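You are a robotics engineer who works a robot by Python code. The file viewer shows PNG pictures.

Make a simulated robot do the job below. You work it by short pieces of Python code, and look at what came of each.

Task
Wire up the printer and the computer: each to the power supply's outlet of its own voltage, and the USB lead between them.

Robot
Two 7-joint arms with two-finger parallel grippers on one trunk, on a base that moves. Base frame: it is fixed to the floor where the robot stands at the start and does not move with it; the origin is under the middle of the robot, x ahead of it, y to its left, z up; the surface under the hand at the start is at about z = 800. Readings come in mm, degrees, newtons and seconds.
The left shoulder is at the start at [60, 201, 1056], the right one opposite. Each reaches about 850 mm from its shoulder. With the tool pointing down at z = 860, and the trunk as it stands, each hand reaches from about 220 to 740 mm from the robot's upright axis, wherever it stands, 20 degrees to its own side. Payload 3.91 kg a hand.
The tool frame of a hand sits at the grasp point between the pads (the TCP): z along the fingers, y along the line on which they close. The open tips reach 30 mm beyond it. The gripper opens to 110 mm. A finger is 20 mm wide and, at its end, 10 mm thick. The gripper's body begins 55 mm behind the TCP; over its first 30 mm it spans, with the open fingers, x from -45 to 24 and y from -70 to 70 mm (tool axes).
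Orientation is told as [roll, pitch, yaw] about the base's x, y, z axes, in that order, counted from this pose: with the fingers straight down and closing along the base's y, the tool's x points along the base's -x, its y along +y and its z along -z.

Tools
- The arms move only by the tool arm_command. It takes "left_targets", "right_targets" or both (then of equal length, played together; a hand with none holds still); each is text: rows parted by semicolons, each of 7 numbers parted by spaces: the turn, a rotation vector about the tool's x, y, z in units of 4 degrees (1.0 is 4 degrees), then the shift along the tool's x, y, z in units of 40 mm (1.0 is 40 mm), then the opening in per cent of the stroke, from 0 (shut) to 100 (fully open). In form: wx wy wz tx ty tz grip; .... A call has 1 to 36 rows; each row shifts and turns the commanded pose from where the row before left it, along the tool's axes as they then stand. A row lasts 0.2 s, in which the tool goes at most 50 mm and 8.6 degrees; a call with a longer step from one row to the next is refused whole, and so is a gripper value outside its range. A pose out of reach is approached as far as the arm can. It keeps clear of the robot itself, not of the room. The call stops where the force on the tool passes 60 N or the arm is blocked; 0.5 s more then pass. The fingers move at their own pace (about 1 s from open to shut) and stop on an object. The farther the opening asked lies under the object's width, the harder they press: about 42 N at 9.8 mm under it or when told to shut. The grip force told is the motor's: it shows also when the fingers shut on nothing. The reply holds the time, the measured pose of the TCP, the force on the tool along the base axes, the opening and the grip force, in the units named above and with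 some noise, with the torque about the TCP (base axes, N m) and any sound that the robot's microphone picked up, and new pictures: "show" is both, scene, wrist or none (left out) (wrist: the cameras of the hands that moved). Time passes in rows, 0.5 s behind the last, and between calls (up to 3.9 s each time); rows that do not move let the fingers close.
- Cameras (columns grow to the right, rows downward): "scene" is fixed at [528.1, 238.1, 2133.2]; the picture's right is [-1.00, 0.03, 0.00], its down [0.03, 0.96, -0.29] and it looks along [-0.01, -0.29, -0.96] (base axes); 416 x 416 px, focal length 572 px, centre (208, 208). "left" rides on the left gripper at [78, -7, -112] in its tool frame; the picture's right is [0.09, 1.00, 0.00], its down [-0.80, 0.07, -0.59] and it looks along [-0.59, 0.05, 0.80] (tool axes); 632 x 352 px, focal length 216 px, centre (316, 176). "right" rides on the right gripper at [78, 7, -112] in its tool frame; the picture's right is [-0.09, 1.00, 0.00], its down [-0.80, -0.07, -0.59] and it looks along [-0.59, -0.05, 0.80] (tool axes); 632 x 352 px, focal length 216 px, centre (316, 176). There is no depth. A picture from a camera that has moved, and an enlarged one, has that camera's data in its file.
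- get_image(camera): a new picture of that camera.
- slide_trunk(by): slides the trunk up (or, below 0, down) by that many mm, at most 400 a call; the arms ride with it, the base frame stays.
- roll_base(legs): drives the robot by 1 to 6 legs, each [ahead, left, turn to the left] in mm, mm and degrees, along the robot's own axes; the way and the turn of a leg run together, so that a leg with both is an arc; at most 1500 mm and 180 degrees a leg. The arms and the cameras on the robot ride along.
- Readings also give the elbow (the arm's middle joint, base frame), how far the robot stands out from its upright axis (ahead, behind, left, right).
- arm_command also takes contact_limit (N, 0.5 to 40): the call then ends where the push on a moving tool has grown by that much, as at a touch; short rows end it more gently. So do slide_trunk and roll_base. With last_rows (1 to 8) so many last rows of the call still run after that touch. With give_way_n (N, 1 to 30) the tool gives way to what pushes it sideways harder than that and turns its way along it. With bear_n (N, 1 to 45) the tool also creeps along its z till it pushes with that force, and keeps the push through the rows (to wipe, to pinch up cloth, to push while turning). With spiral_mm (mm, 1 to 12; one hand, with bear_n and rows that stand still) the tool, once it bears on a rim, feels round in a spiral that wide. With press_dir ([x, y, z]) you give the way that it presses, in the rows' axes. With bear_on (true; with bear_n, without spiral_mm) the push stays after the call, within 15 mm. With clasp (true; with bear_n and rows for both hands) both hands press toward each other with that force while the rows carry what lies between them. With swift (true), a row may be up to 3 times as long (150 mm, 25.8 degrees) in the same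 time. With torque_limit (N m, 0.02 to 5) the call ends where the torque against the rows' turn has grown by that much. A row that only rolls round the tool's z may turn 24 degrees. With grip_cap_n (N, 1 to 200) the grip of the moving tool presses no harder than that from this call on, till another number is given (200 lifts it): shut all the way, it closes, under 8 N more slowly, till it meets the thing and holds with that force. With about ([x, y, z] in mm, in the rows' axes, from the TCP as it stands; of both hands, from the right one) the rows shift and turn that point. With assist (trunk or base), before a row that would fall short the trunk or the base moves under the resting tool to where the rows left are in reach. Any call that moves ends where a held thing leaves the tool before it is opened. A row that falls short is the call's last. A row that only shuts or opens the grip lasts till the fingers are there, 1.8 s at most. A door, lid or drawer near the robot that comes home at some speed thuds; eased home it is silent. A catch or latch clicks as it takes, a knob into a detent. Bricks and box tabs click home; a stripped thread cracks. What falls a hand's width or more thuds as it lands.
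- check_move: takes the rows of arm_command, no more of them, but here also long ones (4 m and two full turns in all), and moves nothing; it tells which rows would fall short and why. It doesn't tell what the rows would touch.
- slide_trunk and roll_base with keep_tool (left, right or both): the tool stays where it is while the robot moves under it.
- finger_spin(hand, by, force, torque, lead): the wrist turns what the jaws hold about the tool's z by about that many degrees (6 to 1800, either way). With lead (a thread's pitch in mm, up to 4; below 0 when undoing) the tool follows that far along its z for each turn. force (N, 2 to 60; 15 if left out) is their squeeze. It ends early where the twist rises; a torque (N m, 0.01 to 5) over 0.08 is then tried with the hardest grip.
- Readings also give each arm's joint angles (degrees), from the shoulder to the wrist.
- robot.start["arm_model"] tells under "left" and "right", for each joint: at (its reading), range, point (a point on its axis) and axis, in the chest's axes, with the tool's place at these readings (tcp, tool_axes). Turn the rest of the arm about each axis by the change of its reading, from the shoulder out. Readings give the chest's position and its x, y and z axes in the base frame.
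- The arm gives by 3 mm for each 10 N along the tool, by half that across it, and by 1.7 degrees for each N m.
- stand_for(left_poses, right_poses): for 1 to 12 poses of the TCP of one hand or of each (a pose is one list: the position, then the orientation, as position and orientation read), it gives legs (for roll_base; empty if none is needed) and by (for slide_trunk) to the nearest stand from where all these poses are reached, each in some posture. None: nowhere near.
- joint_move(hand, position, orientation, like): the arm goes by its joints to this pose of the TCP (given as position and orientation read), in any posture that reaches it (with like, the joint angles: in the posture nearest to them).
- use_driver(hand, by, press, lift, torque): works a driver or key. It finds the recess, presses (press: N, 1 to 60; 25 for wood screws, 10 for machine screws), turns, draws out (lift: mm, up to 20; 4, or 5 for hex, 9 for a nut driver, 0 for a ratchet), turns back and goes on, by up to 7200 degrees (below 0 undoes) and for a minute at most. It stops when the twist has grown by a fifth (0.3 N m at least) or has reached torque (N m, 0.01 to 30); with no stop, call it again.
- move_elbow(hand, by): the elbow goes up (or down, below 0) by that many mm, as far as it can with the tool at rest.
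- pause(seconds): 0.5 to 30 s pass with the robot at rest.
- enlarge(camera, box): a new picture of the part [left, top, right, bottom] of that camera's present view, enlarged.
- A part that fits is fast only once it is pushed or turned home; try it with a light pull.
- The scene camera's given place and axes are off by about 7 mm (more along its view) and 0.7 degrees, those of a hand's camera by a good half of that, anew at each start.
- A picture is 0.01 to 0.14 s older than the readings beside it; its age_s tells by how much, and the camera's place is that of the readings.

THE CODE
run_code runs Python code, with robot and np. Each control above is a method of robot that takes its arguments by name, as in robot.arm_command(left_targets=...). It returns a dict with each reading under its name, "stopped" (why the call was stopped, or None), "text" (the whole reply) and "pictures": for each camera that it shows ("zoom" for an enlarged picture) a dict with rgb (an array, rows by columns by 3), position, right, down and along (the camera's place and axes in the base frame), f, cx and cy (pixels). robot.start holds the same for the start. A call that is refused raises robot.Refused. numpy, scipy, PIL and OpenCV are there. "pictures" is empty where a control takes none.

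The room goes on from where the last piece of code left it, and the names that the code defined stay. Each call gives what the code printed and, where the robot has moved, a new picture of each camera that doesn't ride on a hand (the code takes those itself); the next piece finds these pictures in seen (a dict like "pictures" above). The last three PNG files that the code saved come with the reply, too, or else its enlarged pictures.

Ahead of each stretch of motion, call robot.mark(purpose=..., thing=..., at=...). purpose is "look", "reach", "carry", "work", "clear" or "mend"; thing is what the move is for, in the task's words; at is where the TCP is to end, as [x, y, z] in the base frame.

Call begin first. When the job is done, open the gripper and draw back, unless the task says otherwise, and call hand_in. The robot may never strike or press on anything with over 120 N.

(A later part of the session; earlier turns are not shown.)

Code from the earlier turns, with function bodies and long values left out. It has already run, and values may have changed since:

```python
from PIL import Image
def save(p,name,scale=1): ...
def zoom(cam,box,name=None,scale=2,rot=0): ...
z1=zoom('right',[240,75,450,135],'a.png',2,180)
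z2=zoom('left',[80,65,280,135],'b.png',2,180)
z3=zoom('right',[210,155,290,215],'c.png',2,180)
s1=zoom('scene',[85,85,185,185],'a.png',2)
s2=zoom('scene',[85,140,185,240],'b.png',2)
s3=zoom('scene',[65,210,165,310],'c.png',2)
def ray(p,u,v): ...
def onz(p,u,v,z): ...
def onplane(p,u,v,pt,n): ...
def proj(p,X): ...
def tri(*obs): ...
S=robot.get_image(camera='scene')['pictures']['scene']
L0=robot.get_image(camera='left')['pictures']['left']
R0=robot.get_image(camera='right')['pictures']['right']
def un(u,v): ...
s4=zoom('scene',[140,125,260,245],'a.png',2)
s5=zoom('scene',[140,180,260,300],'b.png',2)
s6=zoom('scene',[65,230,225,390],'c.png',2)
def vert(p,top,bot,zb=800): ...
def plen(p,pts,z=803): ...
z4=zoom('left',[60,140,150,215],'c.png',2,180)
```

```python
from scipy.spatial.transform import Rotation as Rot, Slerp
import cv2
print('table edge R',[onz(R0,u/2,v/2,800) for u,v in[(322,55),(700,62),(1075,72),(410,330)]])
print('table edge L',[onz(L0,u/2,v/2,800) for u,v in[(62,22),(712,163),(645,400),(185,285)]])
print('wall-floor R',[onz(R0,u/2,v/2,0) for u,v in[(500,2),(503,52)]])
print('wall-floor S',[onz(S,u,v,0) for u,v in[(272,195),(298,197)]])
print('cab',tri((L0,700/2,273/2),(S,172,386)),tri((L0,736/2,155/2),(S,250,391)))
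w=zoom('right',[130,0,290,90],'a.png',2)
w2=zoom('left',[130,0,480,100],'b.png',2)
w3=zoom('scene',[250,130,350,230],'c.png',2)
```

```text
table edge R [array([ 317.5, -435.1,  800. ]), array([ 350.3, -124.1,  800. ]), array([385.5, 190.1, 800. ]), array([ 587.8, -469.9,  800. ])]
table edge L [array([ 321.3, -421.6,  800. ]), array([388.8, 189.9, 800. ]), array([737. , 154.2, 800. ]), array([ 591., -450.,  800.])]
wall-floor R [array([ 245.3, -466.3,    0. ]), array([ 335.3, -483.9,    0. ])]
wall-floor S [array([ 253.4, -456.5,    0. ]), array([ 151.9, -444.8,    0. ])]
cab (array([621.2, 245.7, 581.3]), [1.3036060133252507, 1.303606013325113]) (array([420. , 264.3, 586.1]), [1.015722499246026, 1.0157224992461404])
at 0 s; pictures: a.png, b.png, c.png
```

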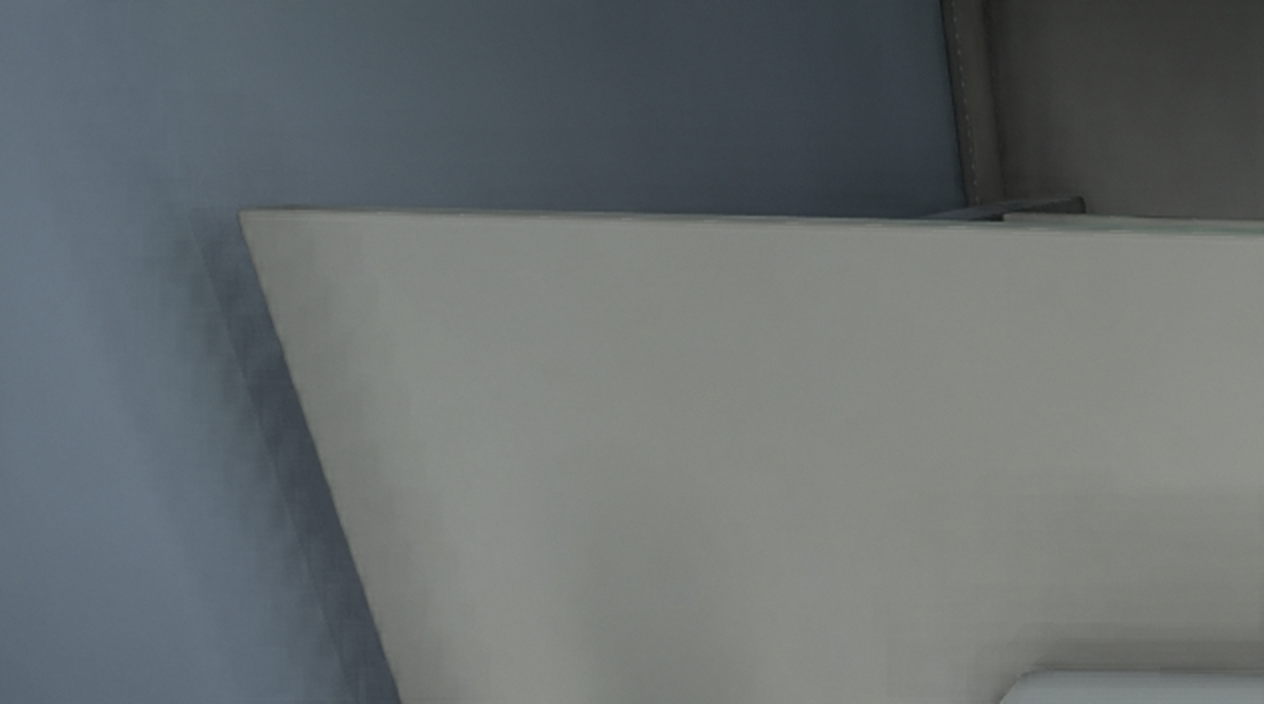

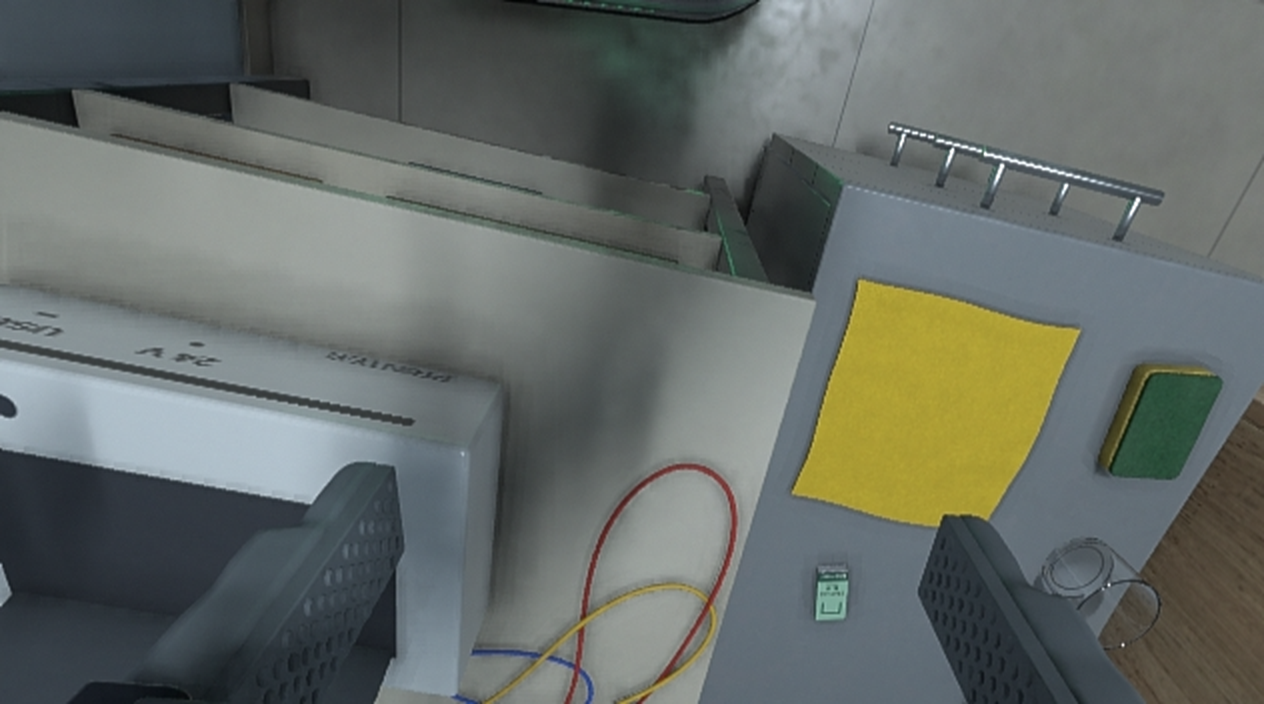

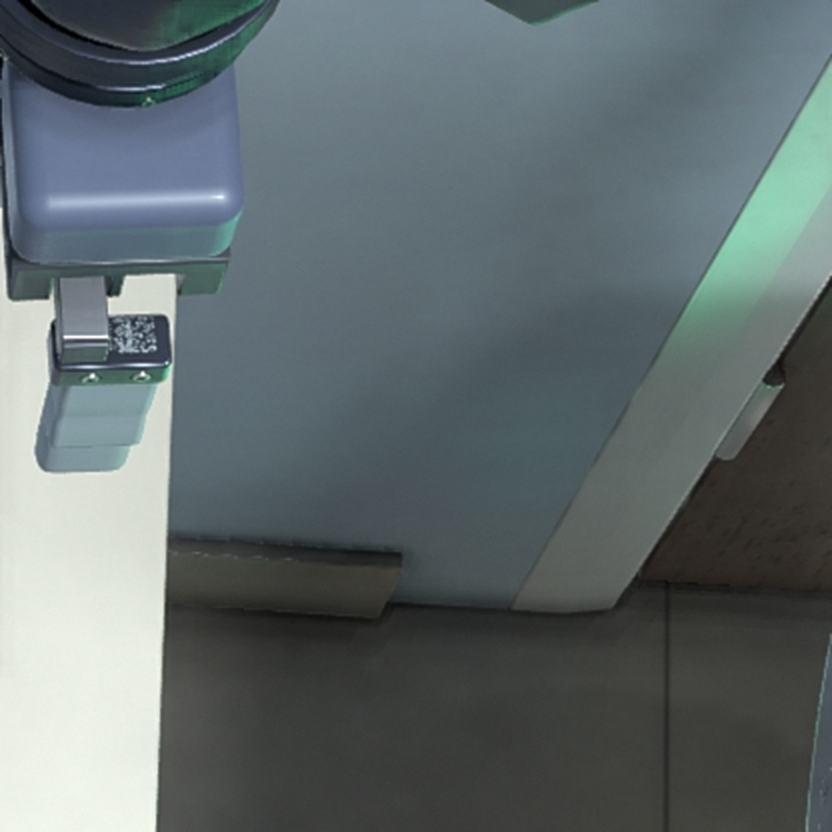

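```python
from scipy.interpolate import CubicSpline, PchipInterpolator
R00=np.diag([-1.,1,-1])
def Rm(rpy): return Rot.from_euler('xyz',rpy,degrees=True).as_matrix()@R00
def rpy(R): return Rot.from_matrix(R@R00).as_euler('xyz',degrees=True)
def TT(p,R):
    T=np.eye(4);T[:3,:3]=R if np.shape(R)==(3,3) else Rm(R);T[:3,3]=p;return T
ST=dict(robot.start); CMD={}; GR={'left':100.,'right':100.}
def meas(h): return TT(ST[h+'_position'],ST[h+'_orientation'])
def upd(r,show=True):
    for k,v in r.items():
        if k not in('pictures',): ST[k]=v
    if show:
        print('t',r.get('clock'),'stopped:',r.get('stopped'))
        for h in('left','right'):
            if h+'_position' in r: print(' ',h,r[h+'_position'],r[h+'_orientation'],'F',r.get(h+'_contact_force'),'M',r.get(h+'_wrist_torque'),'w',r.get(h+'_gripper_width'),r.get(h+'_grasp_force'),'elb',r.get(h+'_elbow'))
        for k in r:
            if 'sound' in k or 'heard' in k: print('  ',k,r[k])
    return r
def rows(T0,Ts,gs):
    out=[];P=T0
    for T,g in zip(Ts,gs):
        d=np.linalg.inv(P)@T; w=np.degrees(Rot.from_matrix(d[:3,:3]).as_rotvec())/4
        out.append(' '.join('%.5f'%x for x in[*w,*(d[:3,3]/40)])+' %.2f'%g);P=T
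    return ';'.join(out)
def path(Ts,vmax=40.,wmax=7.,n=None,ease=True):
    """smooth path through poses; returns poses per row and progress (in waypoint index)"""
    P=np.array([T[:3,3] for T in Ts]);R0_=Rot.from_matrix(Ts[len(Ts)//2][:3,:3])
    W=np.array([(Rot.from_matrix(T[:3,:3])*R0_.inv()).as_rotvec() for T in Ts])
    seg=[max(np.linalg.norm(P[i+1]-P[i])/vmax,np.degrees((Rot.from_matrix(Ts[i+1][:3,:3]@Ts[i][:3,:3].T)).magnitude())/wmax,1e-3) for i in range(len(Ts)-1)]
    s=np.r_[0,np.cumsum(seg)];X=np.c_[P,W]
    f=PchipInterpolator(s,X) if len(Ts)>2 else (lambda t:X[0]+np.outer(t/s[-1],X[1]-X[0]))
    ss=np.linspace(0,s[-1],400);Y=f(ss)
    c=np.r_[0,np.cumsum(np.maximum(np.linalg.norm(np.diff(Y[:,:3],axis=0),axis=1)/vmax,np.degrees(np.linalg.norm(np.diff(Y[:,3:],axis=0),axis=1))/wmax)+1e-9)]
    if n is None: n=int(np.ceil(c[-1]+(2 if ease and c[-1]>1.5 else 0))) or 1
    v=np.ones(n)
    if ease and n>=5: v[[0,-1]]=.33;v[[1,-2]]=.67
    elif ease and n>=3: v[[0,-1]]=.6
    t=np.interp(np.cumsum(v)/v.sum()*c[-1],c,ss);Y=f(t)
    return [TT(y[:3],(Rot.from_rotvec(y[3:])*R0_).as_matrix()) for y in Y],np.interp(t,s,np.arange(len(s)))
def start(h,cmd=False): return CMD[h] if cmd and h in CMD else meas(h)
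def plan(h,wps,grip=None,cmd=False,**k):
    T0=start(h,cmd);Ts,pr=path([T0]+list(wps),**k)
    if grip is None: grip=GR[h]
    gs=np.interp(pr,np.arange(len(wps)+1),[GR[h]]+list(grip)) if np.ndim(grip) else np.full(len(Ts),float(grip))
    return T0,Ts,gs
def run(plans,quiet=False,**k):
    a={h+'_targets':rows(*p) for h,p in plans.items()}
    r=robot.arm_command(**a,**k);upd(r,not quiet)
    for h,p in plans.items():
        CMD[h]=p[1][-1] if not r['stopped'] else meas(h);GR[h]=float(p[2][-1])
    return r
def chk(plans):
    r=robot.check_move(**{h+'_targets':rows(*p) for h,p in plans.items()});print(r['text'][:700]);return r
LOG={}
def snap(h,name,box=None,fn=None,scale=2,rot=180):
    p=robot.get_image(camera=h)['pictures'][h] if box is None else zoom(h,box)
    p=dict(p);p['hand']=h
    if h!='scene': p['T']=meas(h)
    LOG[name]=p
    if fn:
        im=Image.fromarray(p['rgb']);im=im.resize((int(im.width*scale),int(im.height*scale)),Image.LANCZOS)
        if h!='scene' and rot: im=im.rotate(rot)
        im.save(fn)
    return p
robot.mark(purpose='reach',thing='printer',at=[454,-46,1121])
r=robot.roll_base(legs=[[50,140,0]]);upd(r);print(r['text'])
snap('right','R1',fn='a.png');snap('left','L1',fn='b.png');
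```

```text
t 1.7 stopped: None
  left [413.2, 245.9, 1182.9] [0.0, 0.1, -0.1] F [-0.9, -0.7, -0.2] M [0.04, 0.01, 0.01] w 110.2 0.1 elb [157.2, 426.9, 1380.2]
  right [455.0, -43.4, 1121.0] [0.0, 0.1, 0.0] F [0.2, 0.5, 0.3] M [0.0, 0.01, 0.01] w 110.1 0.0 elb [169.3, -166.0, 1371.4]
clock: 1.7
left_position: [413.2, 245.9, 1182.9]
left_orientation: [0.0, 0.1, -0.1]
left_contact_force: [-0.9, -0.7, -0.2]
left_wrist_torque: [0.04, 0.01, 0.01]
left_gripper_width: 110.2
left_grasp_force: 0.1
left_joint angles: [-35.3, 9.8, -1.2, 90.2, -16.3, 91.5, 35.3]
left_elbow: [157.2, 426.9, 1380.2]
right_position: [455.0, -43.4, 1121.0]
right_orientation: [0.0, 0.1, 0.0]
right_contact_force: [0.2, 0.5, 0.3]
right_wrist_torque: [0.0, 0.01, 0.01]
right_gripper_width: 110.1
right_grasp_force: 0.0
right_joint angles: [-7.9, 10.2, 11.0, 95.4, -21.1, 81.9, 23.2]
right_elbow: [169.3, -166.0, 1371.4]
trunk travel left (down, up): [-500.0, 90.0]
robot x, y, heading: [49.5, 139.0, -0.4]
stands out: [454.0, 287.0, 360.0, 380.0]
chest position: [51.8, 143.2, 1056.4]
chest axes: [[1.0, -0.0001, -0.0015], [0.0001, 1.0, -0.0001], [0.0015, 0.0001, 1.0]]
at 2 s; pictures: scene, a.png, b.png
```

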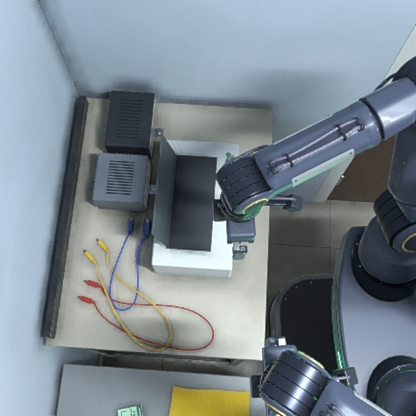

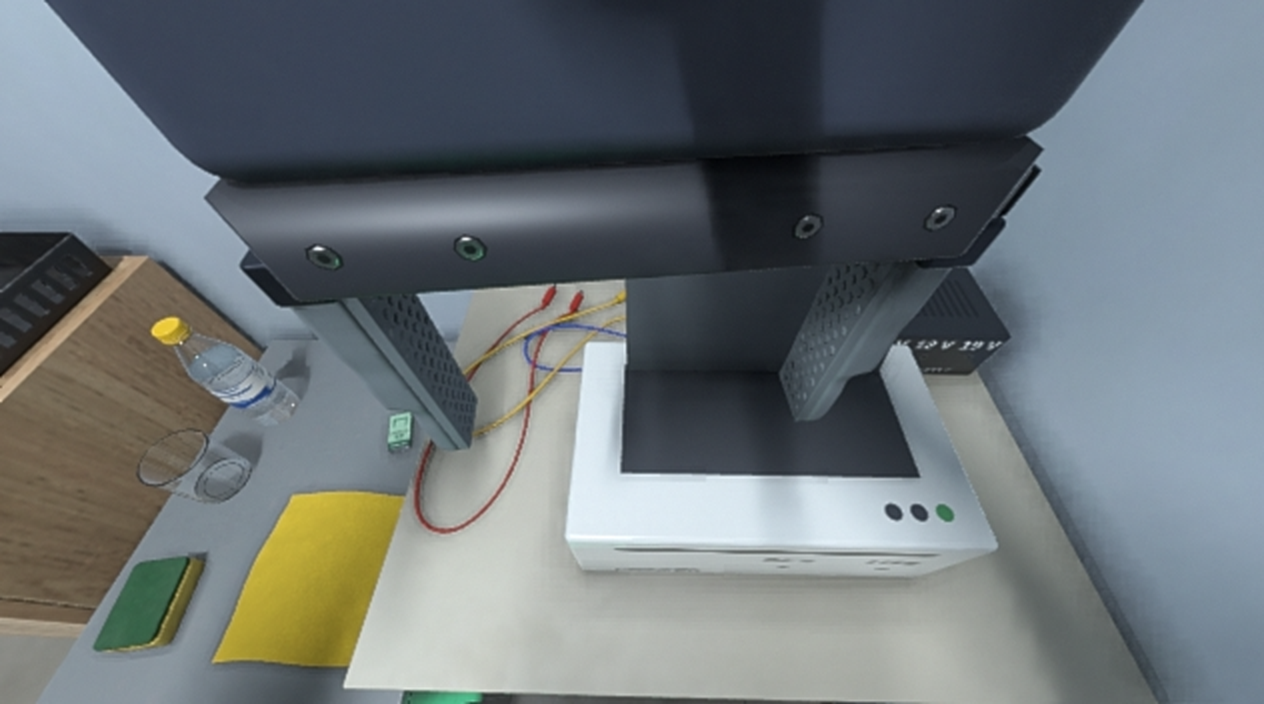

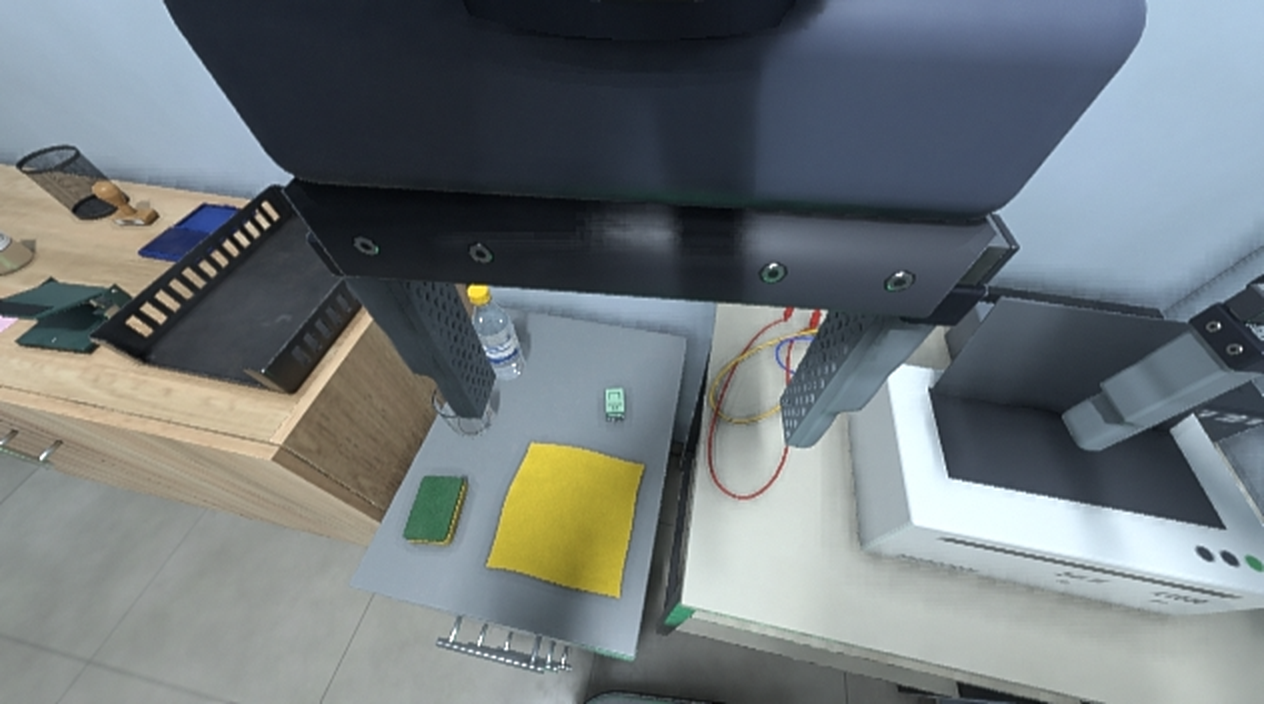

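```python
R1=LOG['R1'];L1=LOG['L1']
a=snap('right','R1z',[110,50,370,190],'a.png')
b=snap('left','L1z',[0,30,230,180],'b.png')
print('FR',onz(R1,*un(996,546),910),onz(z1,*un(1230,352),910),onz(z2,*un(1207,397),910))
print('FL',onz(R1,*un(566,538),910),onz(z1,*un(38,328),910),onz(z2,*un(132,195),910),onz(L1,*un(915,526),910))
print('green',tri((z1,*un(1105,260)),(z2,*un(1076,298)),(R1,*un(945,513)),(L1,*un(1254,563))))
print('green RR',tri((z1,*un(1105,260)),(R1,*un(945,513))))
print('panel FR RR',tri((z1,*un(1063,168)),(R1,*un(919,477))), 'LL',tri((z2,*un(1019,209)),(L1,*un(1224,528))),'S',onz(s4,535/2,224/2,910))
print('table FL',tri((L0,712/2,163/2),(L1,*un(690,608)),(R1,*un(344,686)),(R0,1075/2,72/2)))
```

```text
FR [ 423.7 -293.5  910. ] [ 422.4 -292.8  910. ] [ 423.6 -284.5  910. ]
FL [455.7   4.5 910. ] [455.    3.4 910. ] [456.8   2.6 910. ] [455.7   8.5 910. ]
green (array([ 452. , -271.2,  901.1]), [1.4630237281191234, 1.1318972005212966, 4.610613151461436, 2.307681450163508])
green RR (array([ 446.9, -266. ,  915. ]), [0.22242311569167, 0.22242311569161563])
panel FR RR (array([ 474.2, -261.1,  913.5]), [0.4750702802890602, 0.4750702802890724]) LL (array([ 482.9, -272.3,  894.2]), [0.11747521640980374, 0.1174752164097856]) S [ 490.5 -255.5  910. ]
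table FL (array([387.5, 188.3, 805.3]), [0.640966333076352, 2.8226066652320148, 2.0782538558552854, 3.1820412611841924])
at 2 s; pictures: a.png, b.png
```

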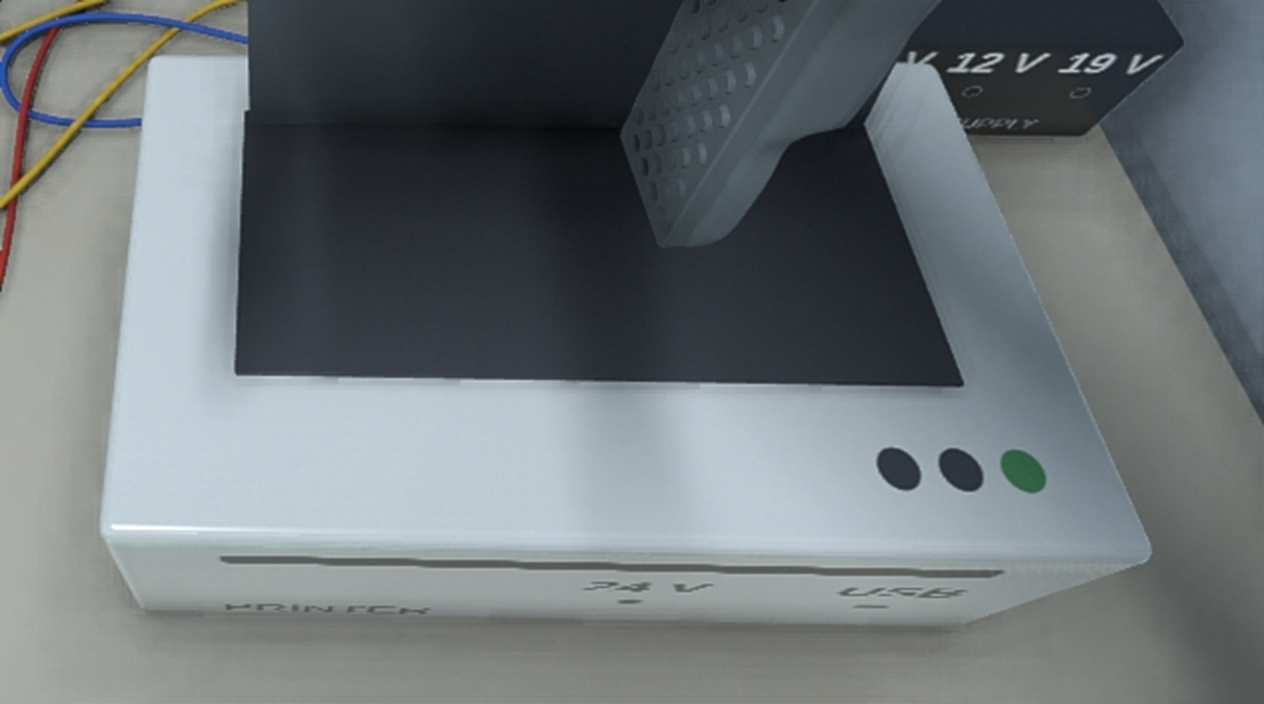

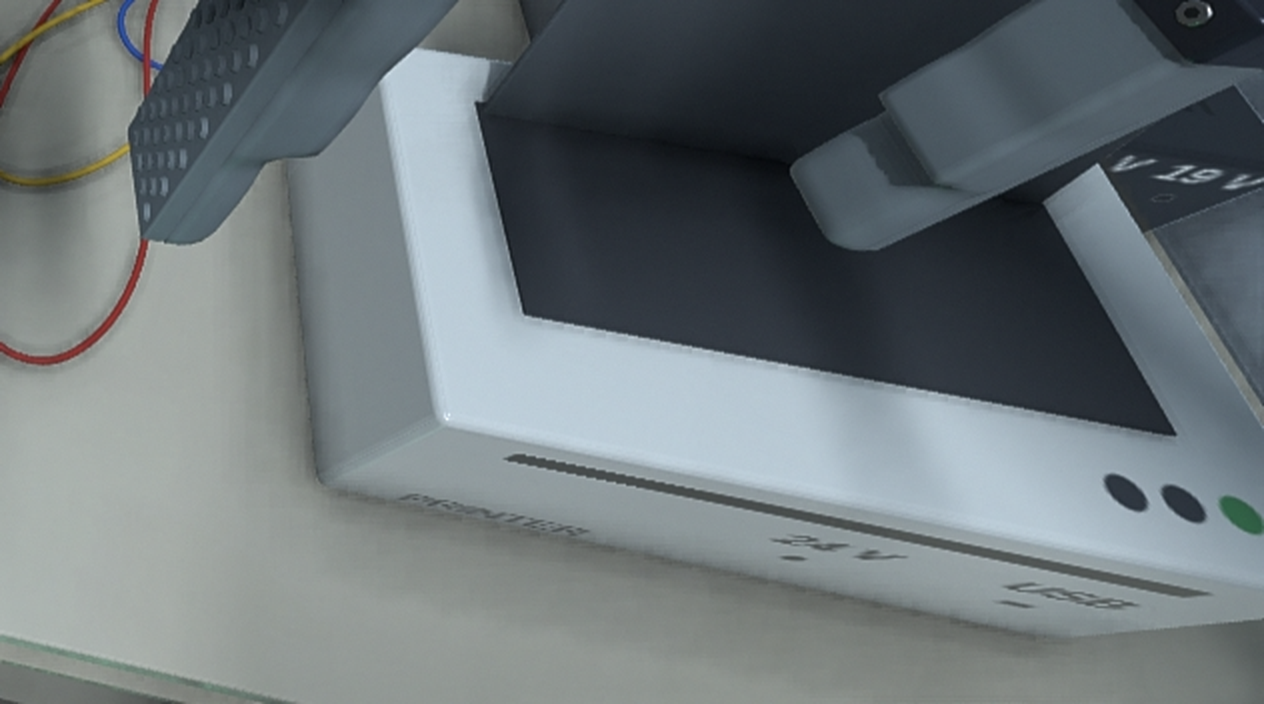

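```python
PSI=-6.0
def W(u,v,z):
    c,s=np.cos(np.radians(PSI)),np.sin(np.radians(PSI));return np.array([c*u-s*v,s*u+c*v,z])
def UV(p):
    c,s=np.cos(np.radians(PSI)),np.sin(np.radians(PSI));return np.array([c*p[0]+s*p[1],-s*p[0]+c*p[1],p[2]])
o=[0,-15,PSI]
wr=[TT(W(515,-235,1020),[0,-10,-5]),TT(W(533,-278,950),o),TT(W(536,-277,882),o)]
wl=[TT(W(505,125,1030),[0,-10,-5]),TT(W(533,86,950),o),TT(W(536,84,882),o)]
pl={'left':plan('left',wl,[0,0,0],n=15),'right':plan('right',wr,[0,0,0],n=15)}
chk(pl)
robot.mark(purpose='reach',thing='printer',at=list(wr[-1][:3,3]))
r=run(pl);print(wl[-1][:3,3],wr[-1][:3,3],ST['right_joint angles'],ST['chest position'])
snap('right','R2',fn='a.png');snap('left','L2',fn='b.png');
```

```text
every row is in reach
t 5.9 stopped: None
  left [543.1, 27.4, 882.0] [0.1, -14.9, -6.1] F [0.3, 0.7, -0.1] M [-0.01, 0.0, 0.02] w 0.2 31.1 elb [328.2, 214.8, 1282.4]
  right [502.9, -330.9, 884.4] [0.2, -15.0, -6.0] F [0.7, -0.1, 0.0] M [0.01, 0.03, 0.02] w 0.0 30.9 elb [248.5, -236.4, 1307.1]
[541.8  27.5 882. ] [ 504.1 -331.5  882. ] [30.3, 28.5, -6.8, 97.0, -9.2, 30.1, -25.4] [52.0, 140.9, 1056.1]
at 6 s; pictures: scene, a.png, b.png
```

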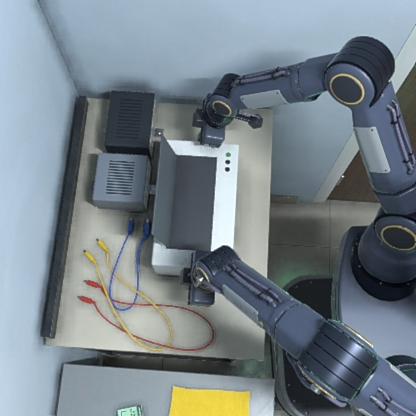

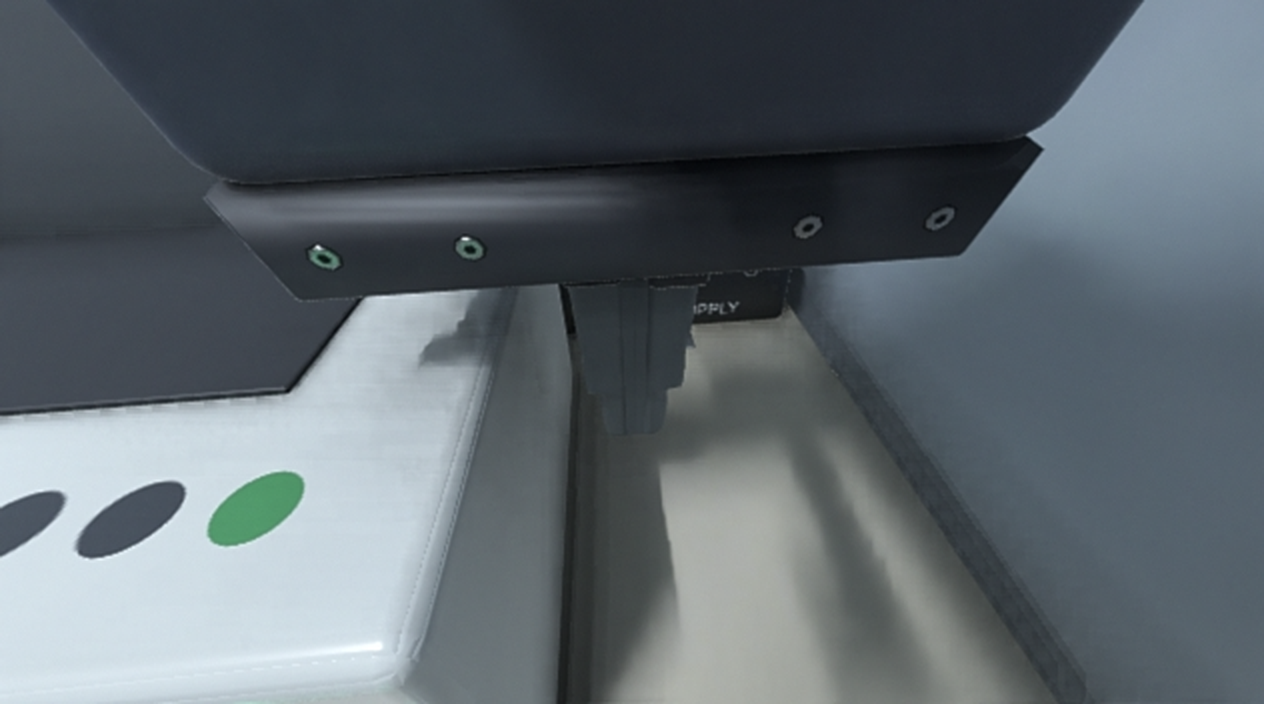

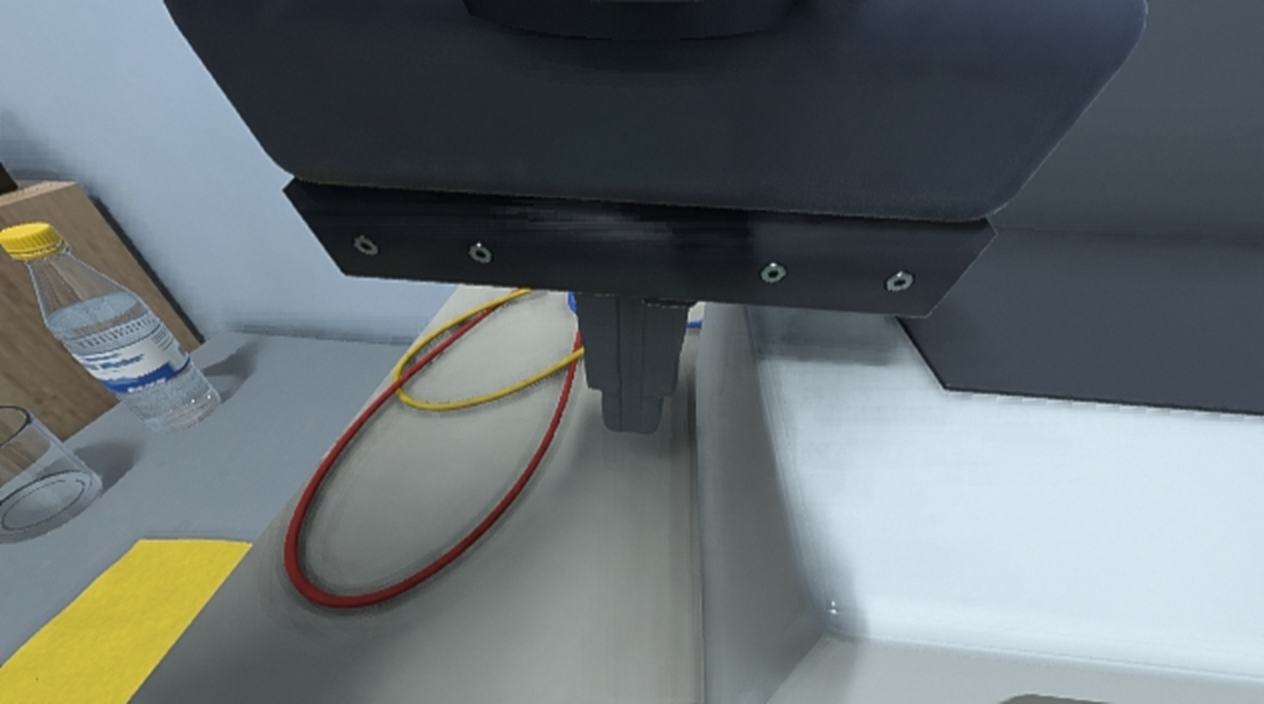

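```python
robot.mark(purpose='reach',thing='printer',at=list(W(536,-262,883)))
z='0 0 0 0 0 0 0'
r=robot.arm_command(left_targets=';'.join([z]*8),right_targets=';'.join([z]*8),clasp=True,bear_n=30,about=[0,180,0]);upd(r);print(r['text'][:400])
print(UV(ST['left_position']),UV(ST['right_position']))
snap('right','R3',fn='a.png');
```

```text
t 7.7 stopped: None
  left [541.9, 10.5, 883.2] [0.1, -14.8, -6.1] F [-2.0, 31.6, 5.5] M [-0.61, -0.05, -0.36] w 0.2 30.2 elb [330.7, 205.2, 1271.8]
  right [504.8, -316.2, 883.6] [-0.2, -15.1, -6.5] F [-2.3, -29.2, -3.7] M [0.33, 0.05, 0.09] w 0.0 30.5 elb [252.0, -230.8, 1310.9]
clock: 7.7
left_position: [541.9, 10.5, 883.2]
left_orientation: [0.1, -14.8, -6.1]
left_contact_force: [-2.0, 31.6, 5.5]
left_mean force: [-1.09, 15.07, 2.29]
left_wrist_torque: [-0.61, -0.05, -0.36]
left_gripper_width: 0.2
left_grasp_force: 30.2
left_joint angles: [-43.1, 62.3, -5.2, 79.7, -28.9, 42.2, 54.3]
left_elbow: [330.7, 205.2, 1271.8]
right_position: [504.8, -316.2, 883.6]
right_orientat
[537.8  67.1 883.2] [ 535.1 -261.7  883.6]
at 8 s; pictures: scene, a.png
```

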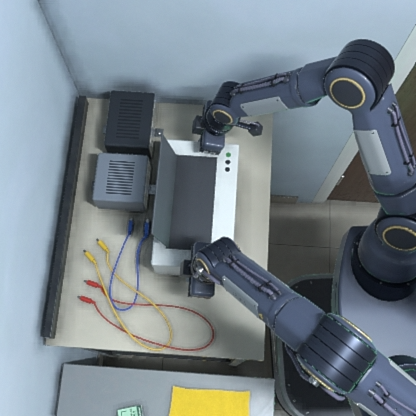

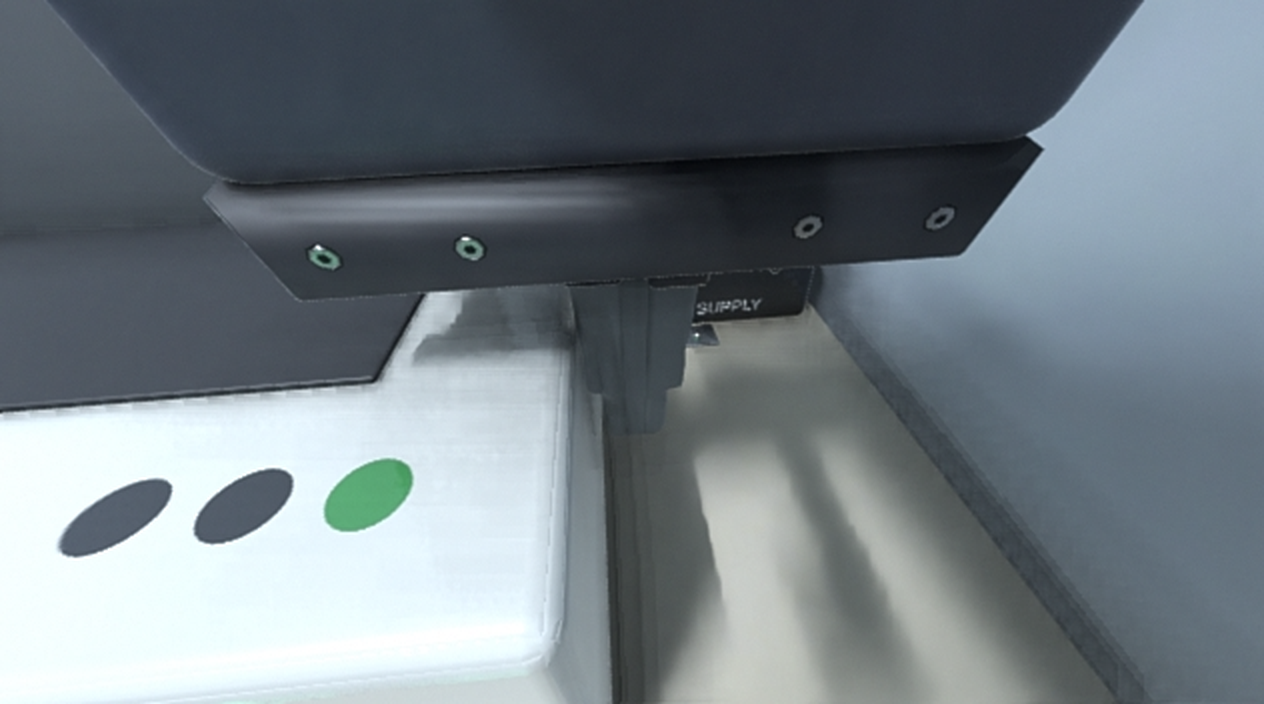

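```python
def clasp_move(d,n,force=35):
    R=Rm([0,-15,PSI]);v=np.ones(n);v[[0,-1]]=.5;v/=v.sum()
    s=';'.join('0 0 0 %.5f %.5f %.5f 0'%tuple(R.T@d*k/40) for k in v)
    r=robot.arm_command(left_targets=s,right_targets=s,clasp=True,bear_n=force,about=[0,165,0]);upd(r);print(UV(ST['left_position']),UV(ST['right_position']));return r
robot.mark(purpose='carry',thing='printer',at=list(W(440,-217,883)))
r=clasp_move(W(-20,5,0),5)
snap('right','R4',fn='a.png');
```

```text
t 9.2 stopped: None
  left [526.3, 16.1, 882.5] [0.2, -14.6, -6.0] F [7.7, 33.1, 4.6] M [-0.66, 0.2, -0.43] w 0.2 29.6 elb [317.2, 212.7, 1287.8]
  right [486.9, -308.2, 882.8] [0.0, -15.1, -6.8] F [-1.0, -35.4, -2.4] M [0.41, 0.07, 0.03] w 0.0 31.0 elb [241.3, -226.8, 1317.8]
[521.7  71.  882.5] [ 516.4 -255.6  882.8]
at 9 s; pictures: scene, a.png
```

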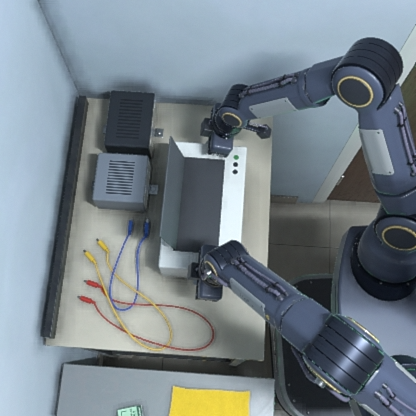

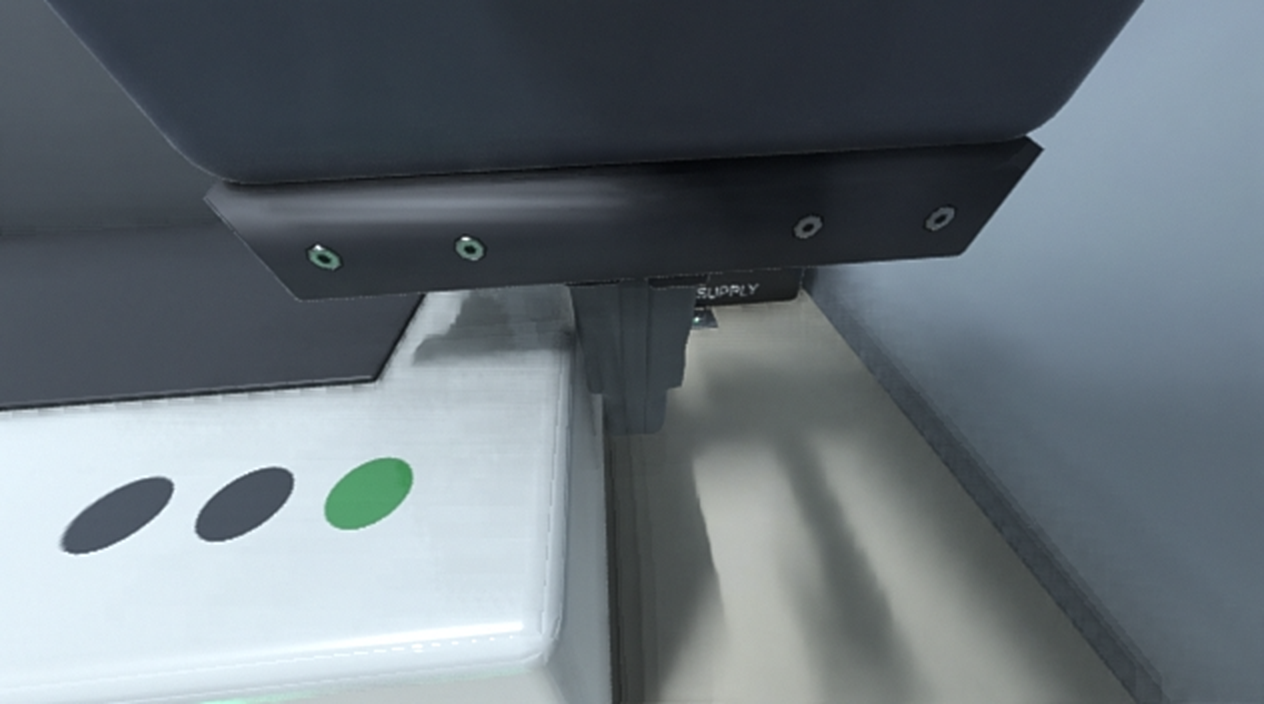

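```python
r=clasp_move(W(-77,42,0),9)
snap('right','R5',fn='a.png');snap('left','L5',fn='b.png')
s=snap('scene','S5',[85,85,285,285],'c.png')
```

```text
t 11.4 stopped: None
  left [451.1, 68.6, 881.4] [0.1, -14.9, -5.9] F [5.6, 35.6, 5.0] M [-0.72, -0.14, -0.33] w 0.2 29.9 elb [272.5, 226.9, 1325.8]
  right [415.0, -257.6, 881.9] [0.2, -15.6, -6.5] F [-3.9, -37.3, -4.2] M [0.37, -0.19, 0.23] w 0.0 30.7 elb [199.5, -202.5, 1348.2]
[441.5 115.4 881.4] [ 439.7 -212.8  881.9]
at 11 s; pictures: scene, a.png, b.png, c.png
```

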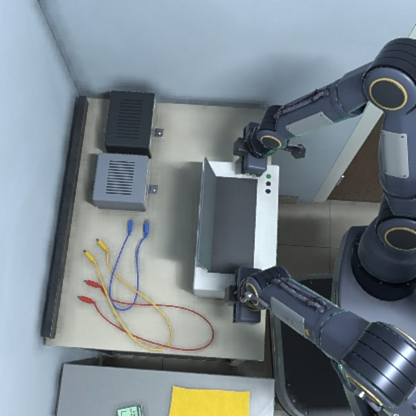

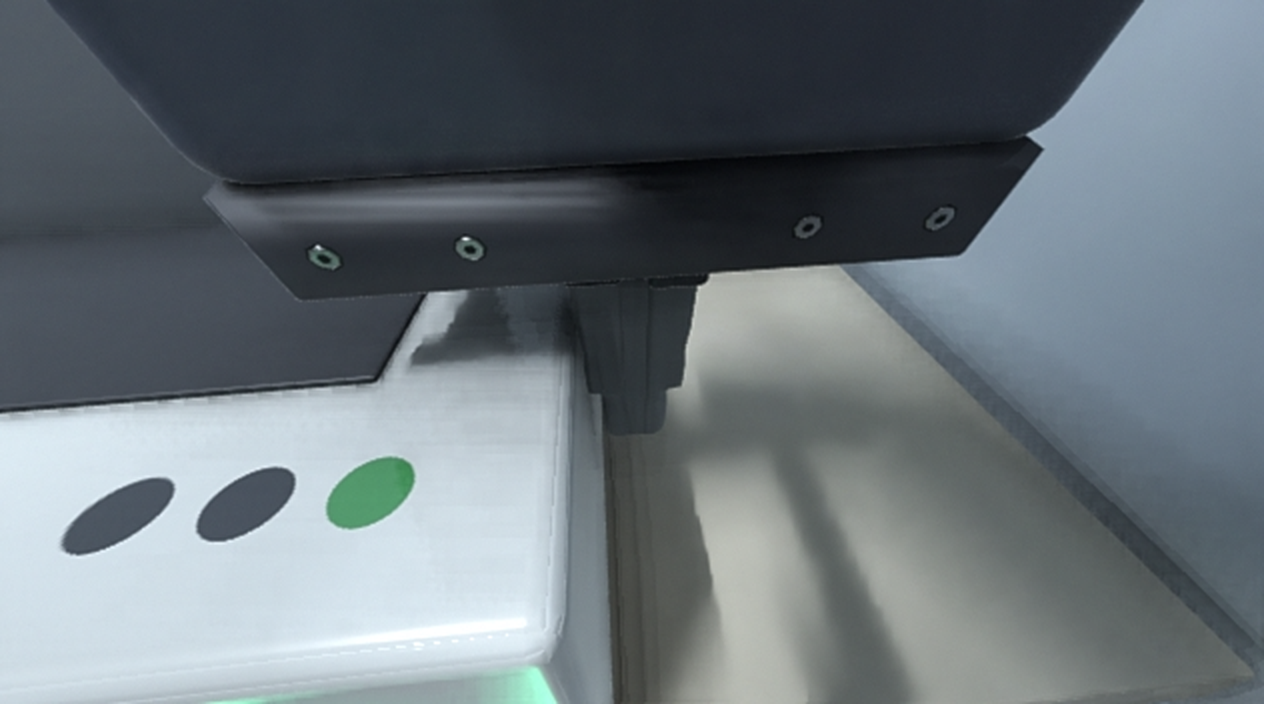

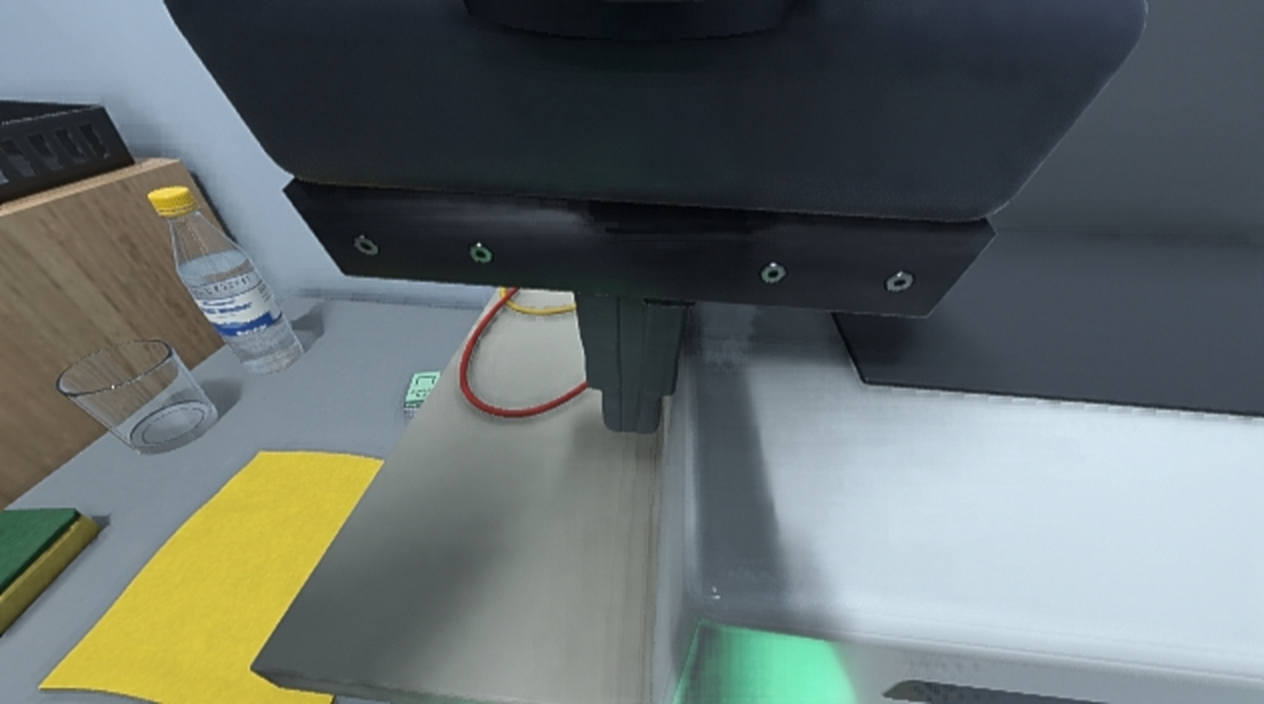

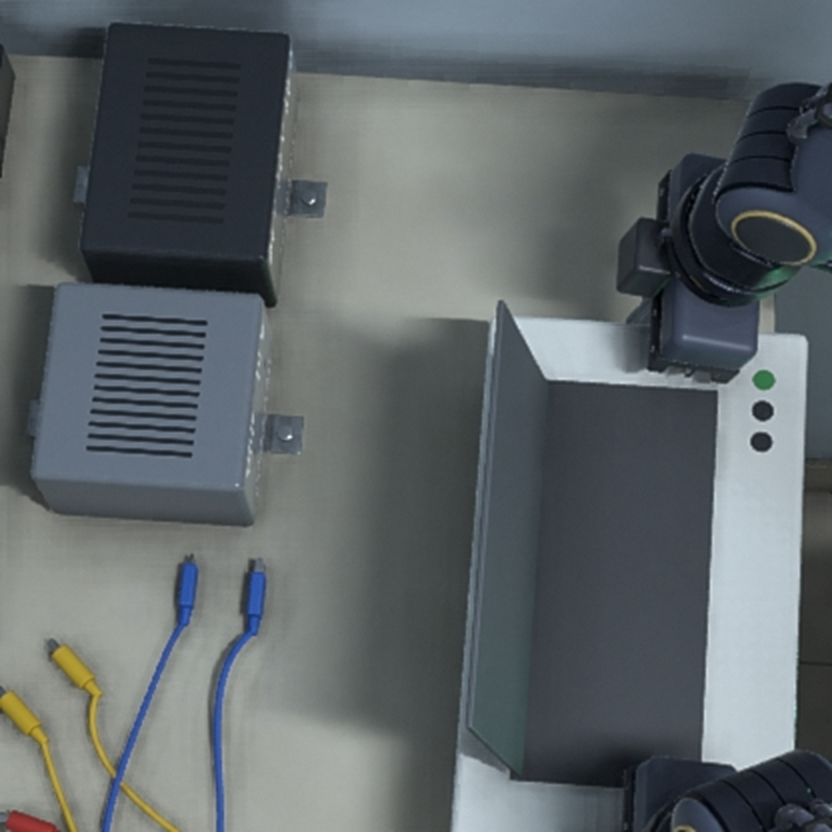

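```python
robot.mark(purpose='clear',thing='printer',at=list(W(440,-240,895)))
o=[0,-15,PSI]
pl={'left':plan('left',[TT(W(441,133,884),o),TT(W(441,150,900),o)],0,n=3),'right':plan('right',[TT(W(440,-230,884),o),TT(W(455,-250,897),o)],0,n=3)}
run(pl)
robot.mark(purpose='reach',thing='USB lead',at=list(W(605,-262,905)))
pl={'right':plan('right',[TT(W(520,-266,908),[0,-17,PSI]),TT(W(605,-262,905),[0,-20,PSI])],28,cmd=True)}
run(pl)
snap('right','R6',fn='a.png');
snap('right','R6z',[170,100,470,230],fn='b.png');
```

```text
t 12.5 stopped: None
  left [451.8, 89.2, 900.8] [0.2, -15.0, -6.1] F [1.1, -0.5, -0.2] M [-0.01, 0.01, -0.02] w 0.2 30.6 elb [268.7, 248.7, 1339.7]
  right [427.6, -284.3, 899.6] [0.1, -14.4, -5.5] F [0.1, -0.1, -0.9] M [-0.02, 0.01, -0.02] w 0.0 30.8 elb [196.3, -212.3, 1349.0]
t 14.3 stopped: None
  left [451.8, 89.3, 900.8] [0.2, -14.9, -6.1] F [-0.1, -0.1, -0.3] M [-0.03, -0.02, 0.01] w 0.2 30.9 elb [266.8, 248.9, 1339.4]
  right [575.5, -311.1, 904.1] [-0.1, -19.3, -5.4] F [0.6, -0.5, -0.1] M [0.01, 0.0, 0.0] w 30.6 0.0 elb [277.8, -227.8, 1298.9]
at 14 s; pictures: scene, a.png, b.png
```

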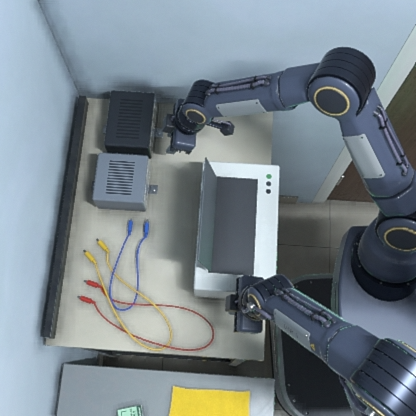

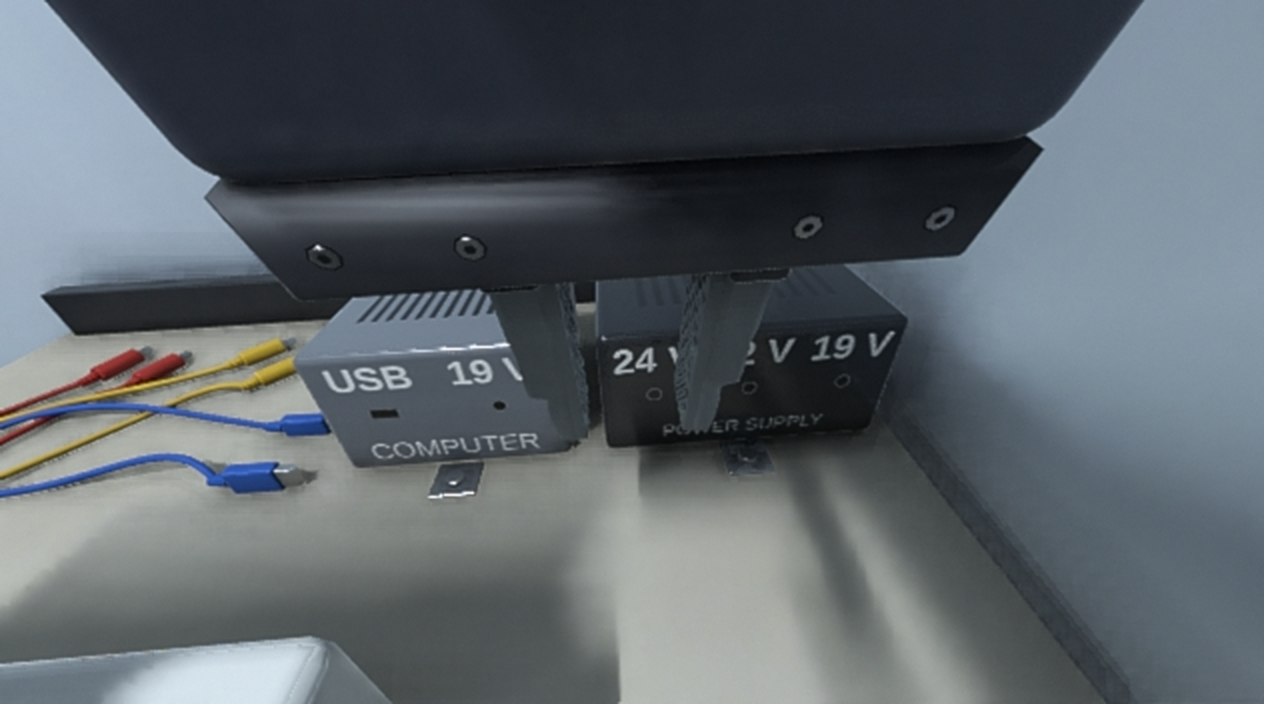

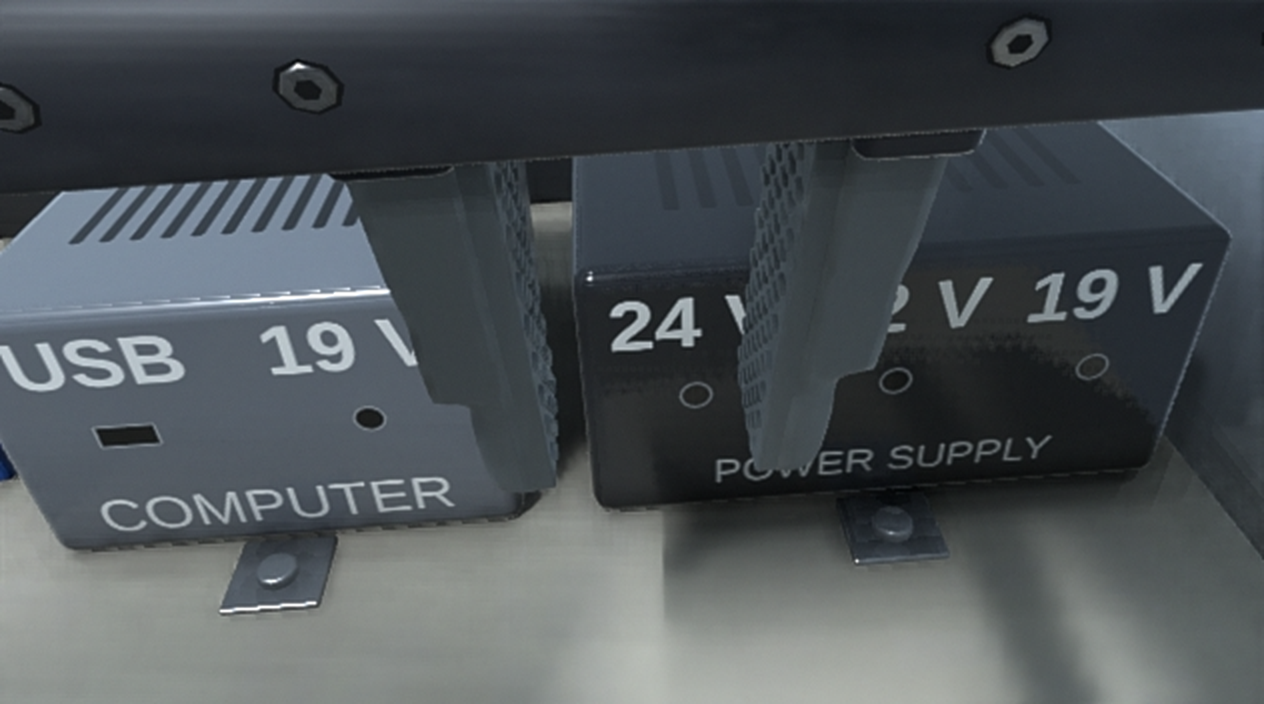

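```python
def zb(u,v,w):  # box round a point of the rotated x2 picture
    x,y=un(u,v);return [x-w/2,y-w*352/632/2,x+w/2,y+w*352/632/2]
snap('right','R6usb',zb(385,413,44),fn='a.png');
snap('right','R6blue',zb(265,452,90),fn='b.png');
snap('right','R6pl',zb(200,365,130),fn='c.png');
```

```text
at 14 s; pictures: a.png, b.png, c.png
```

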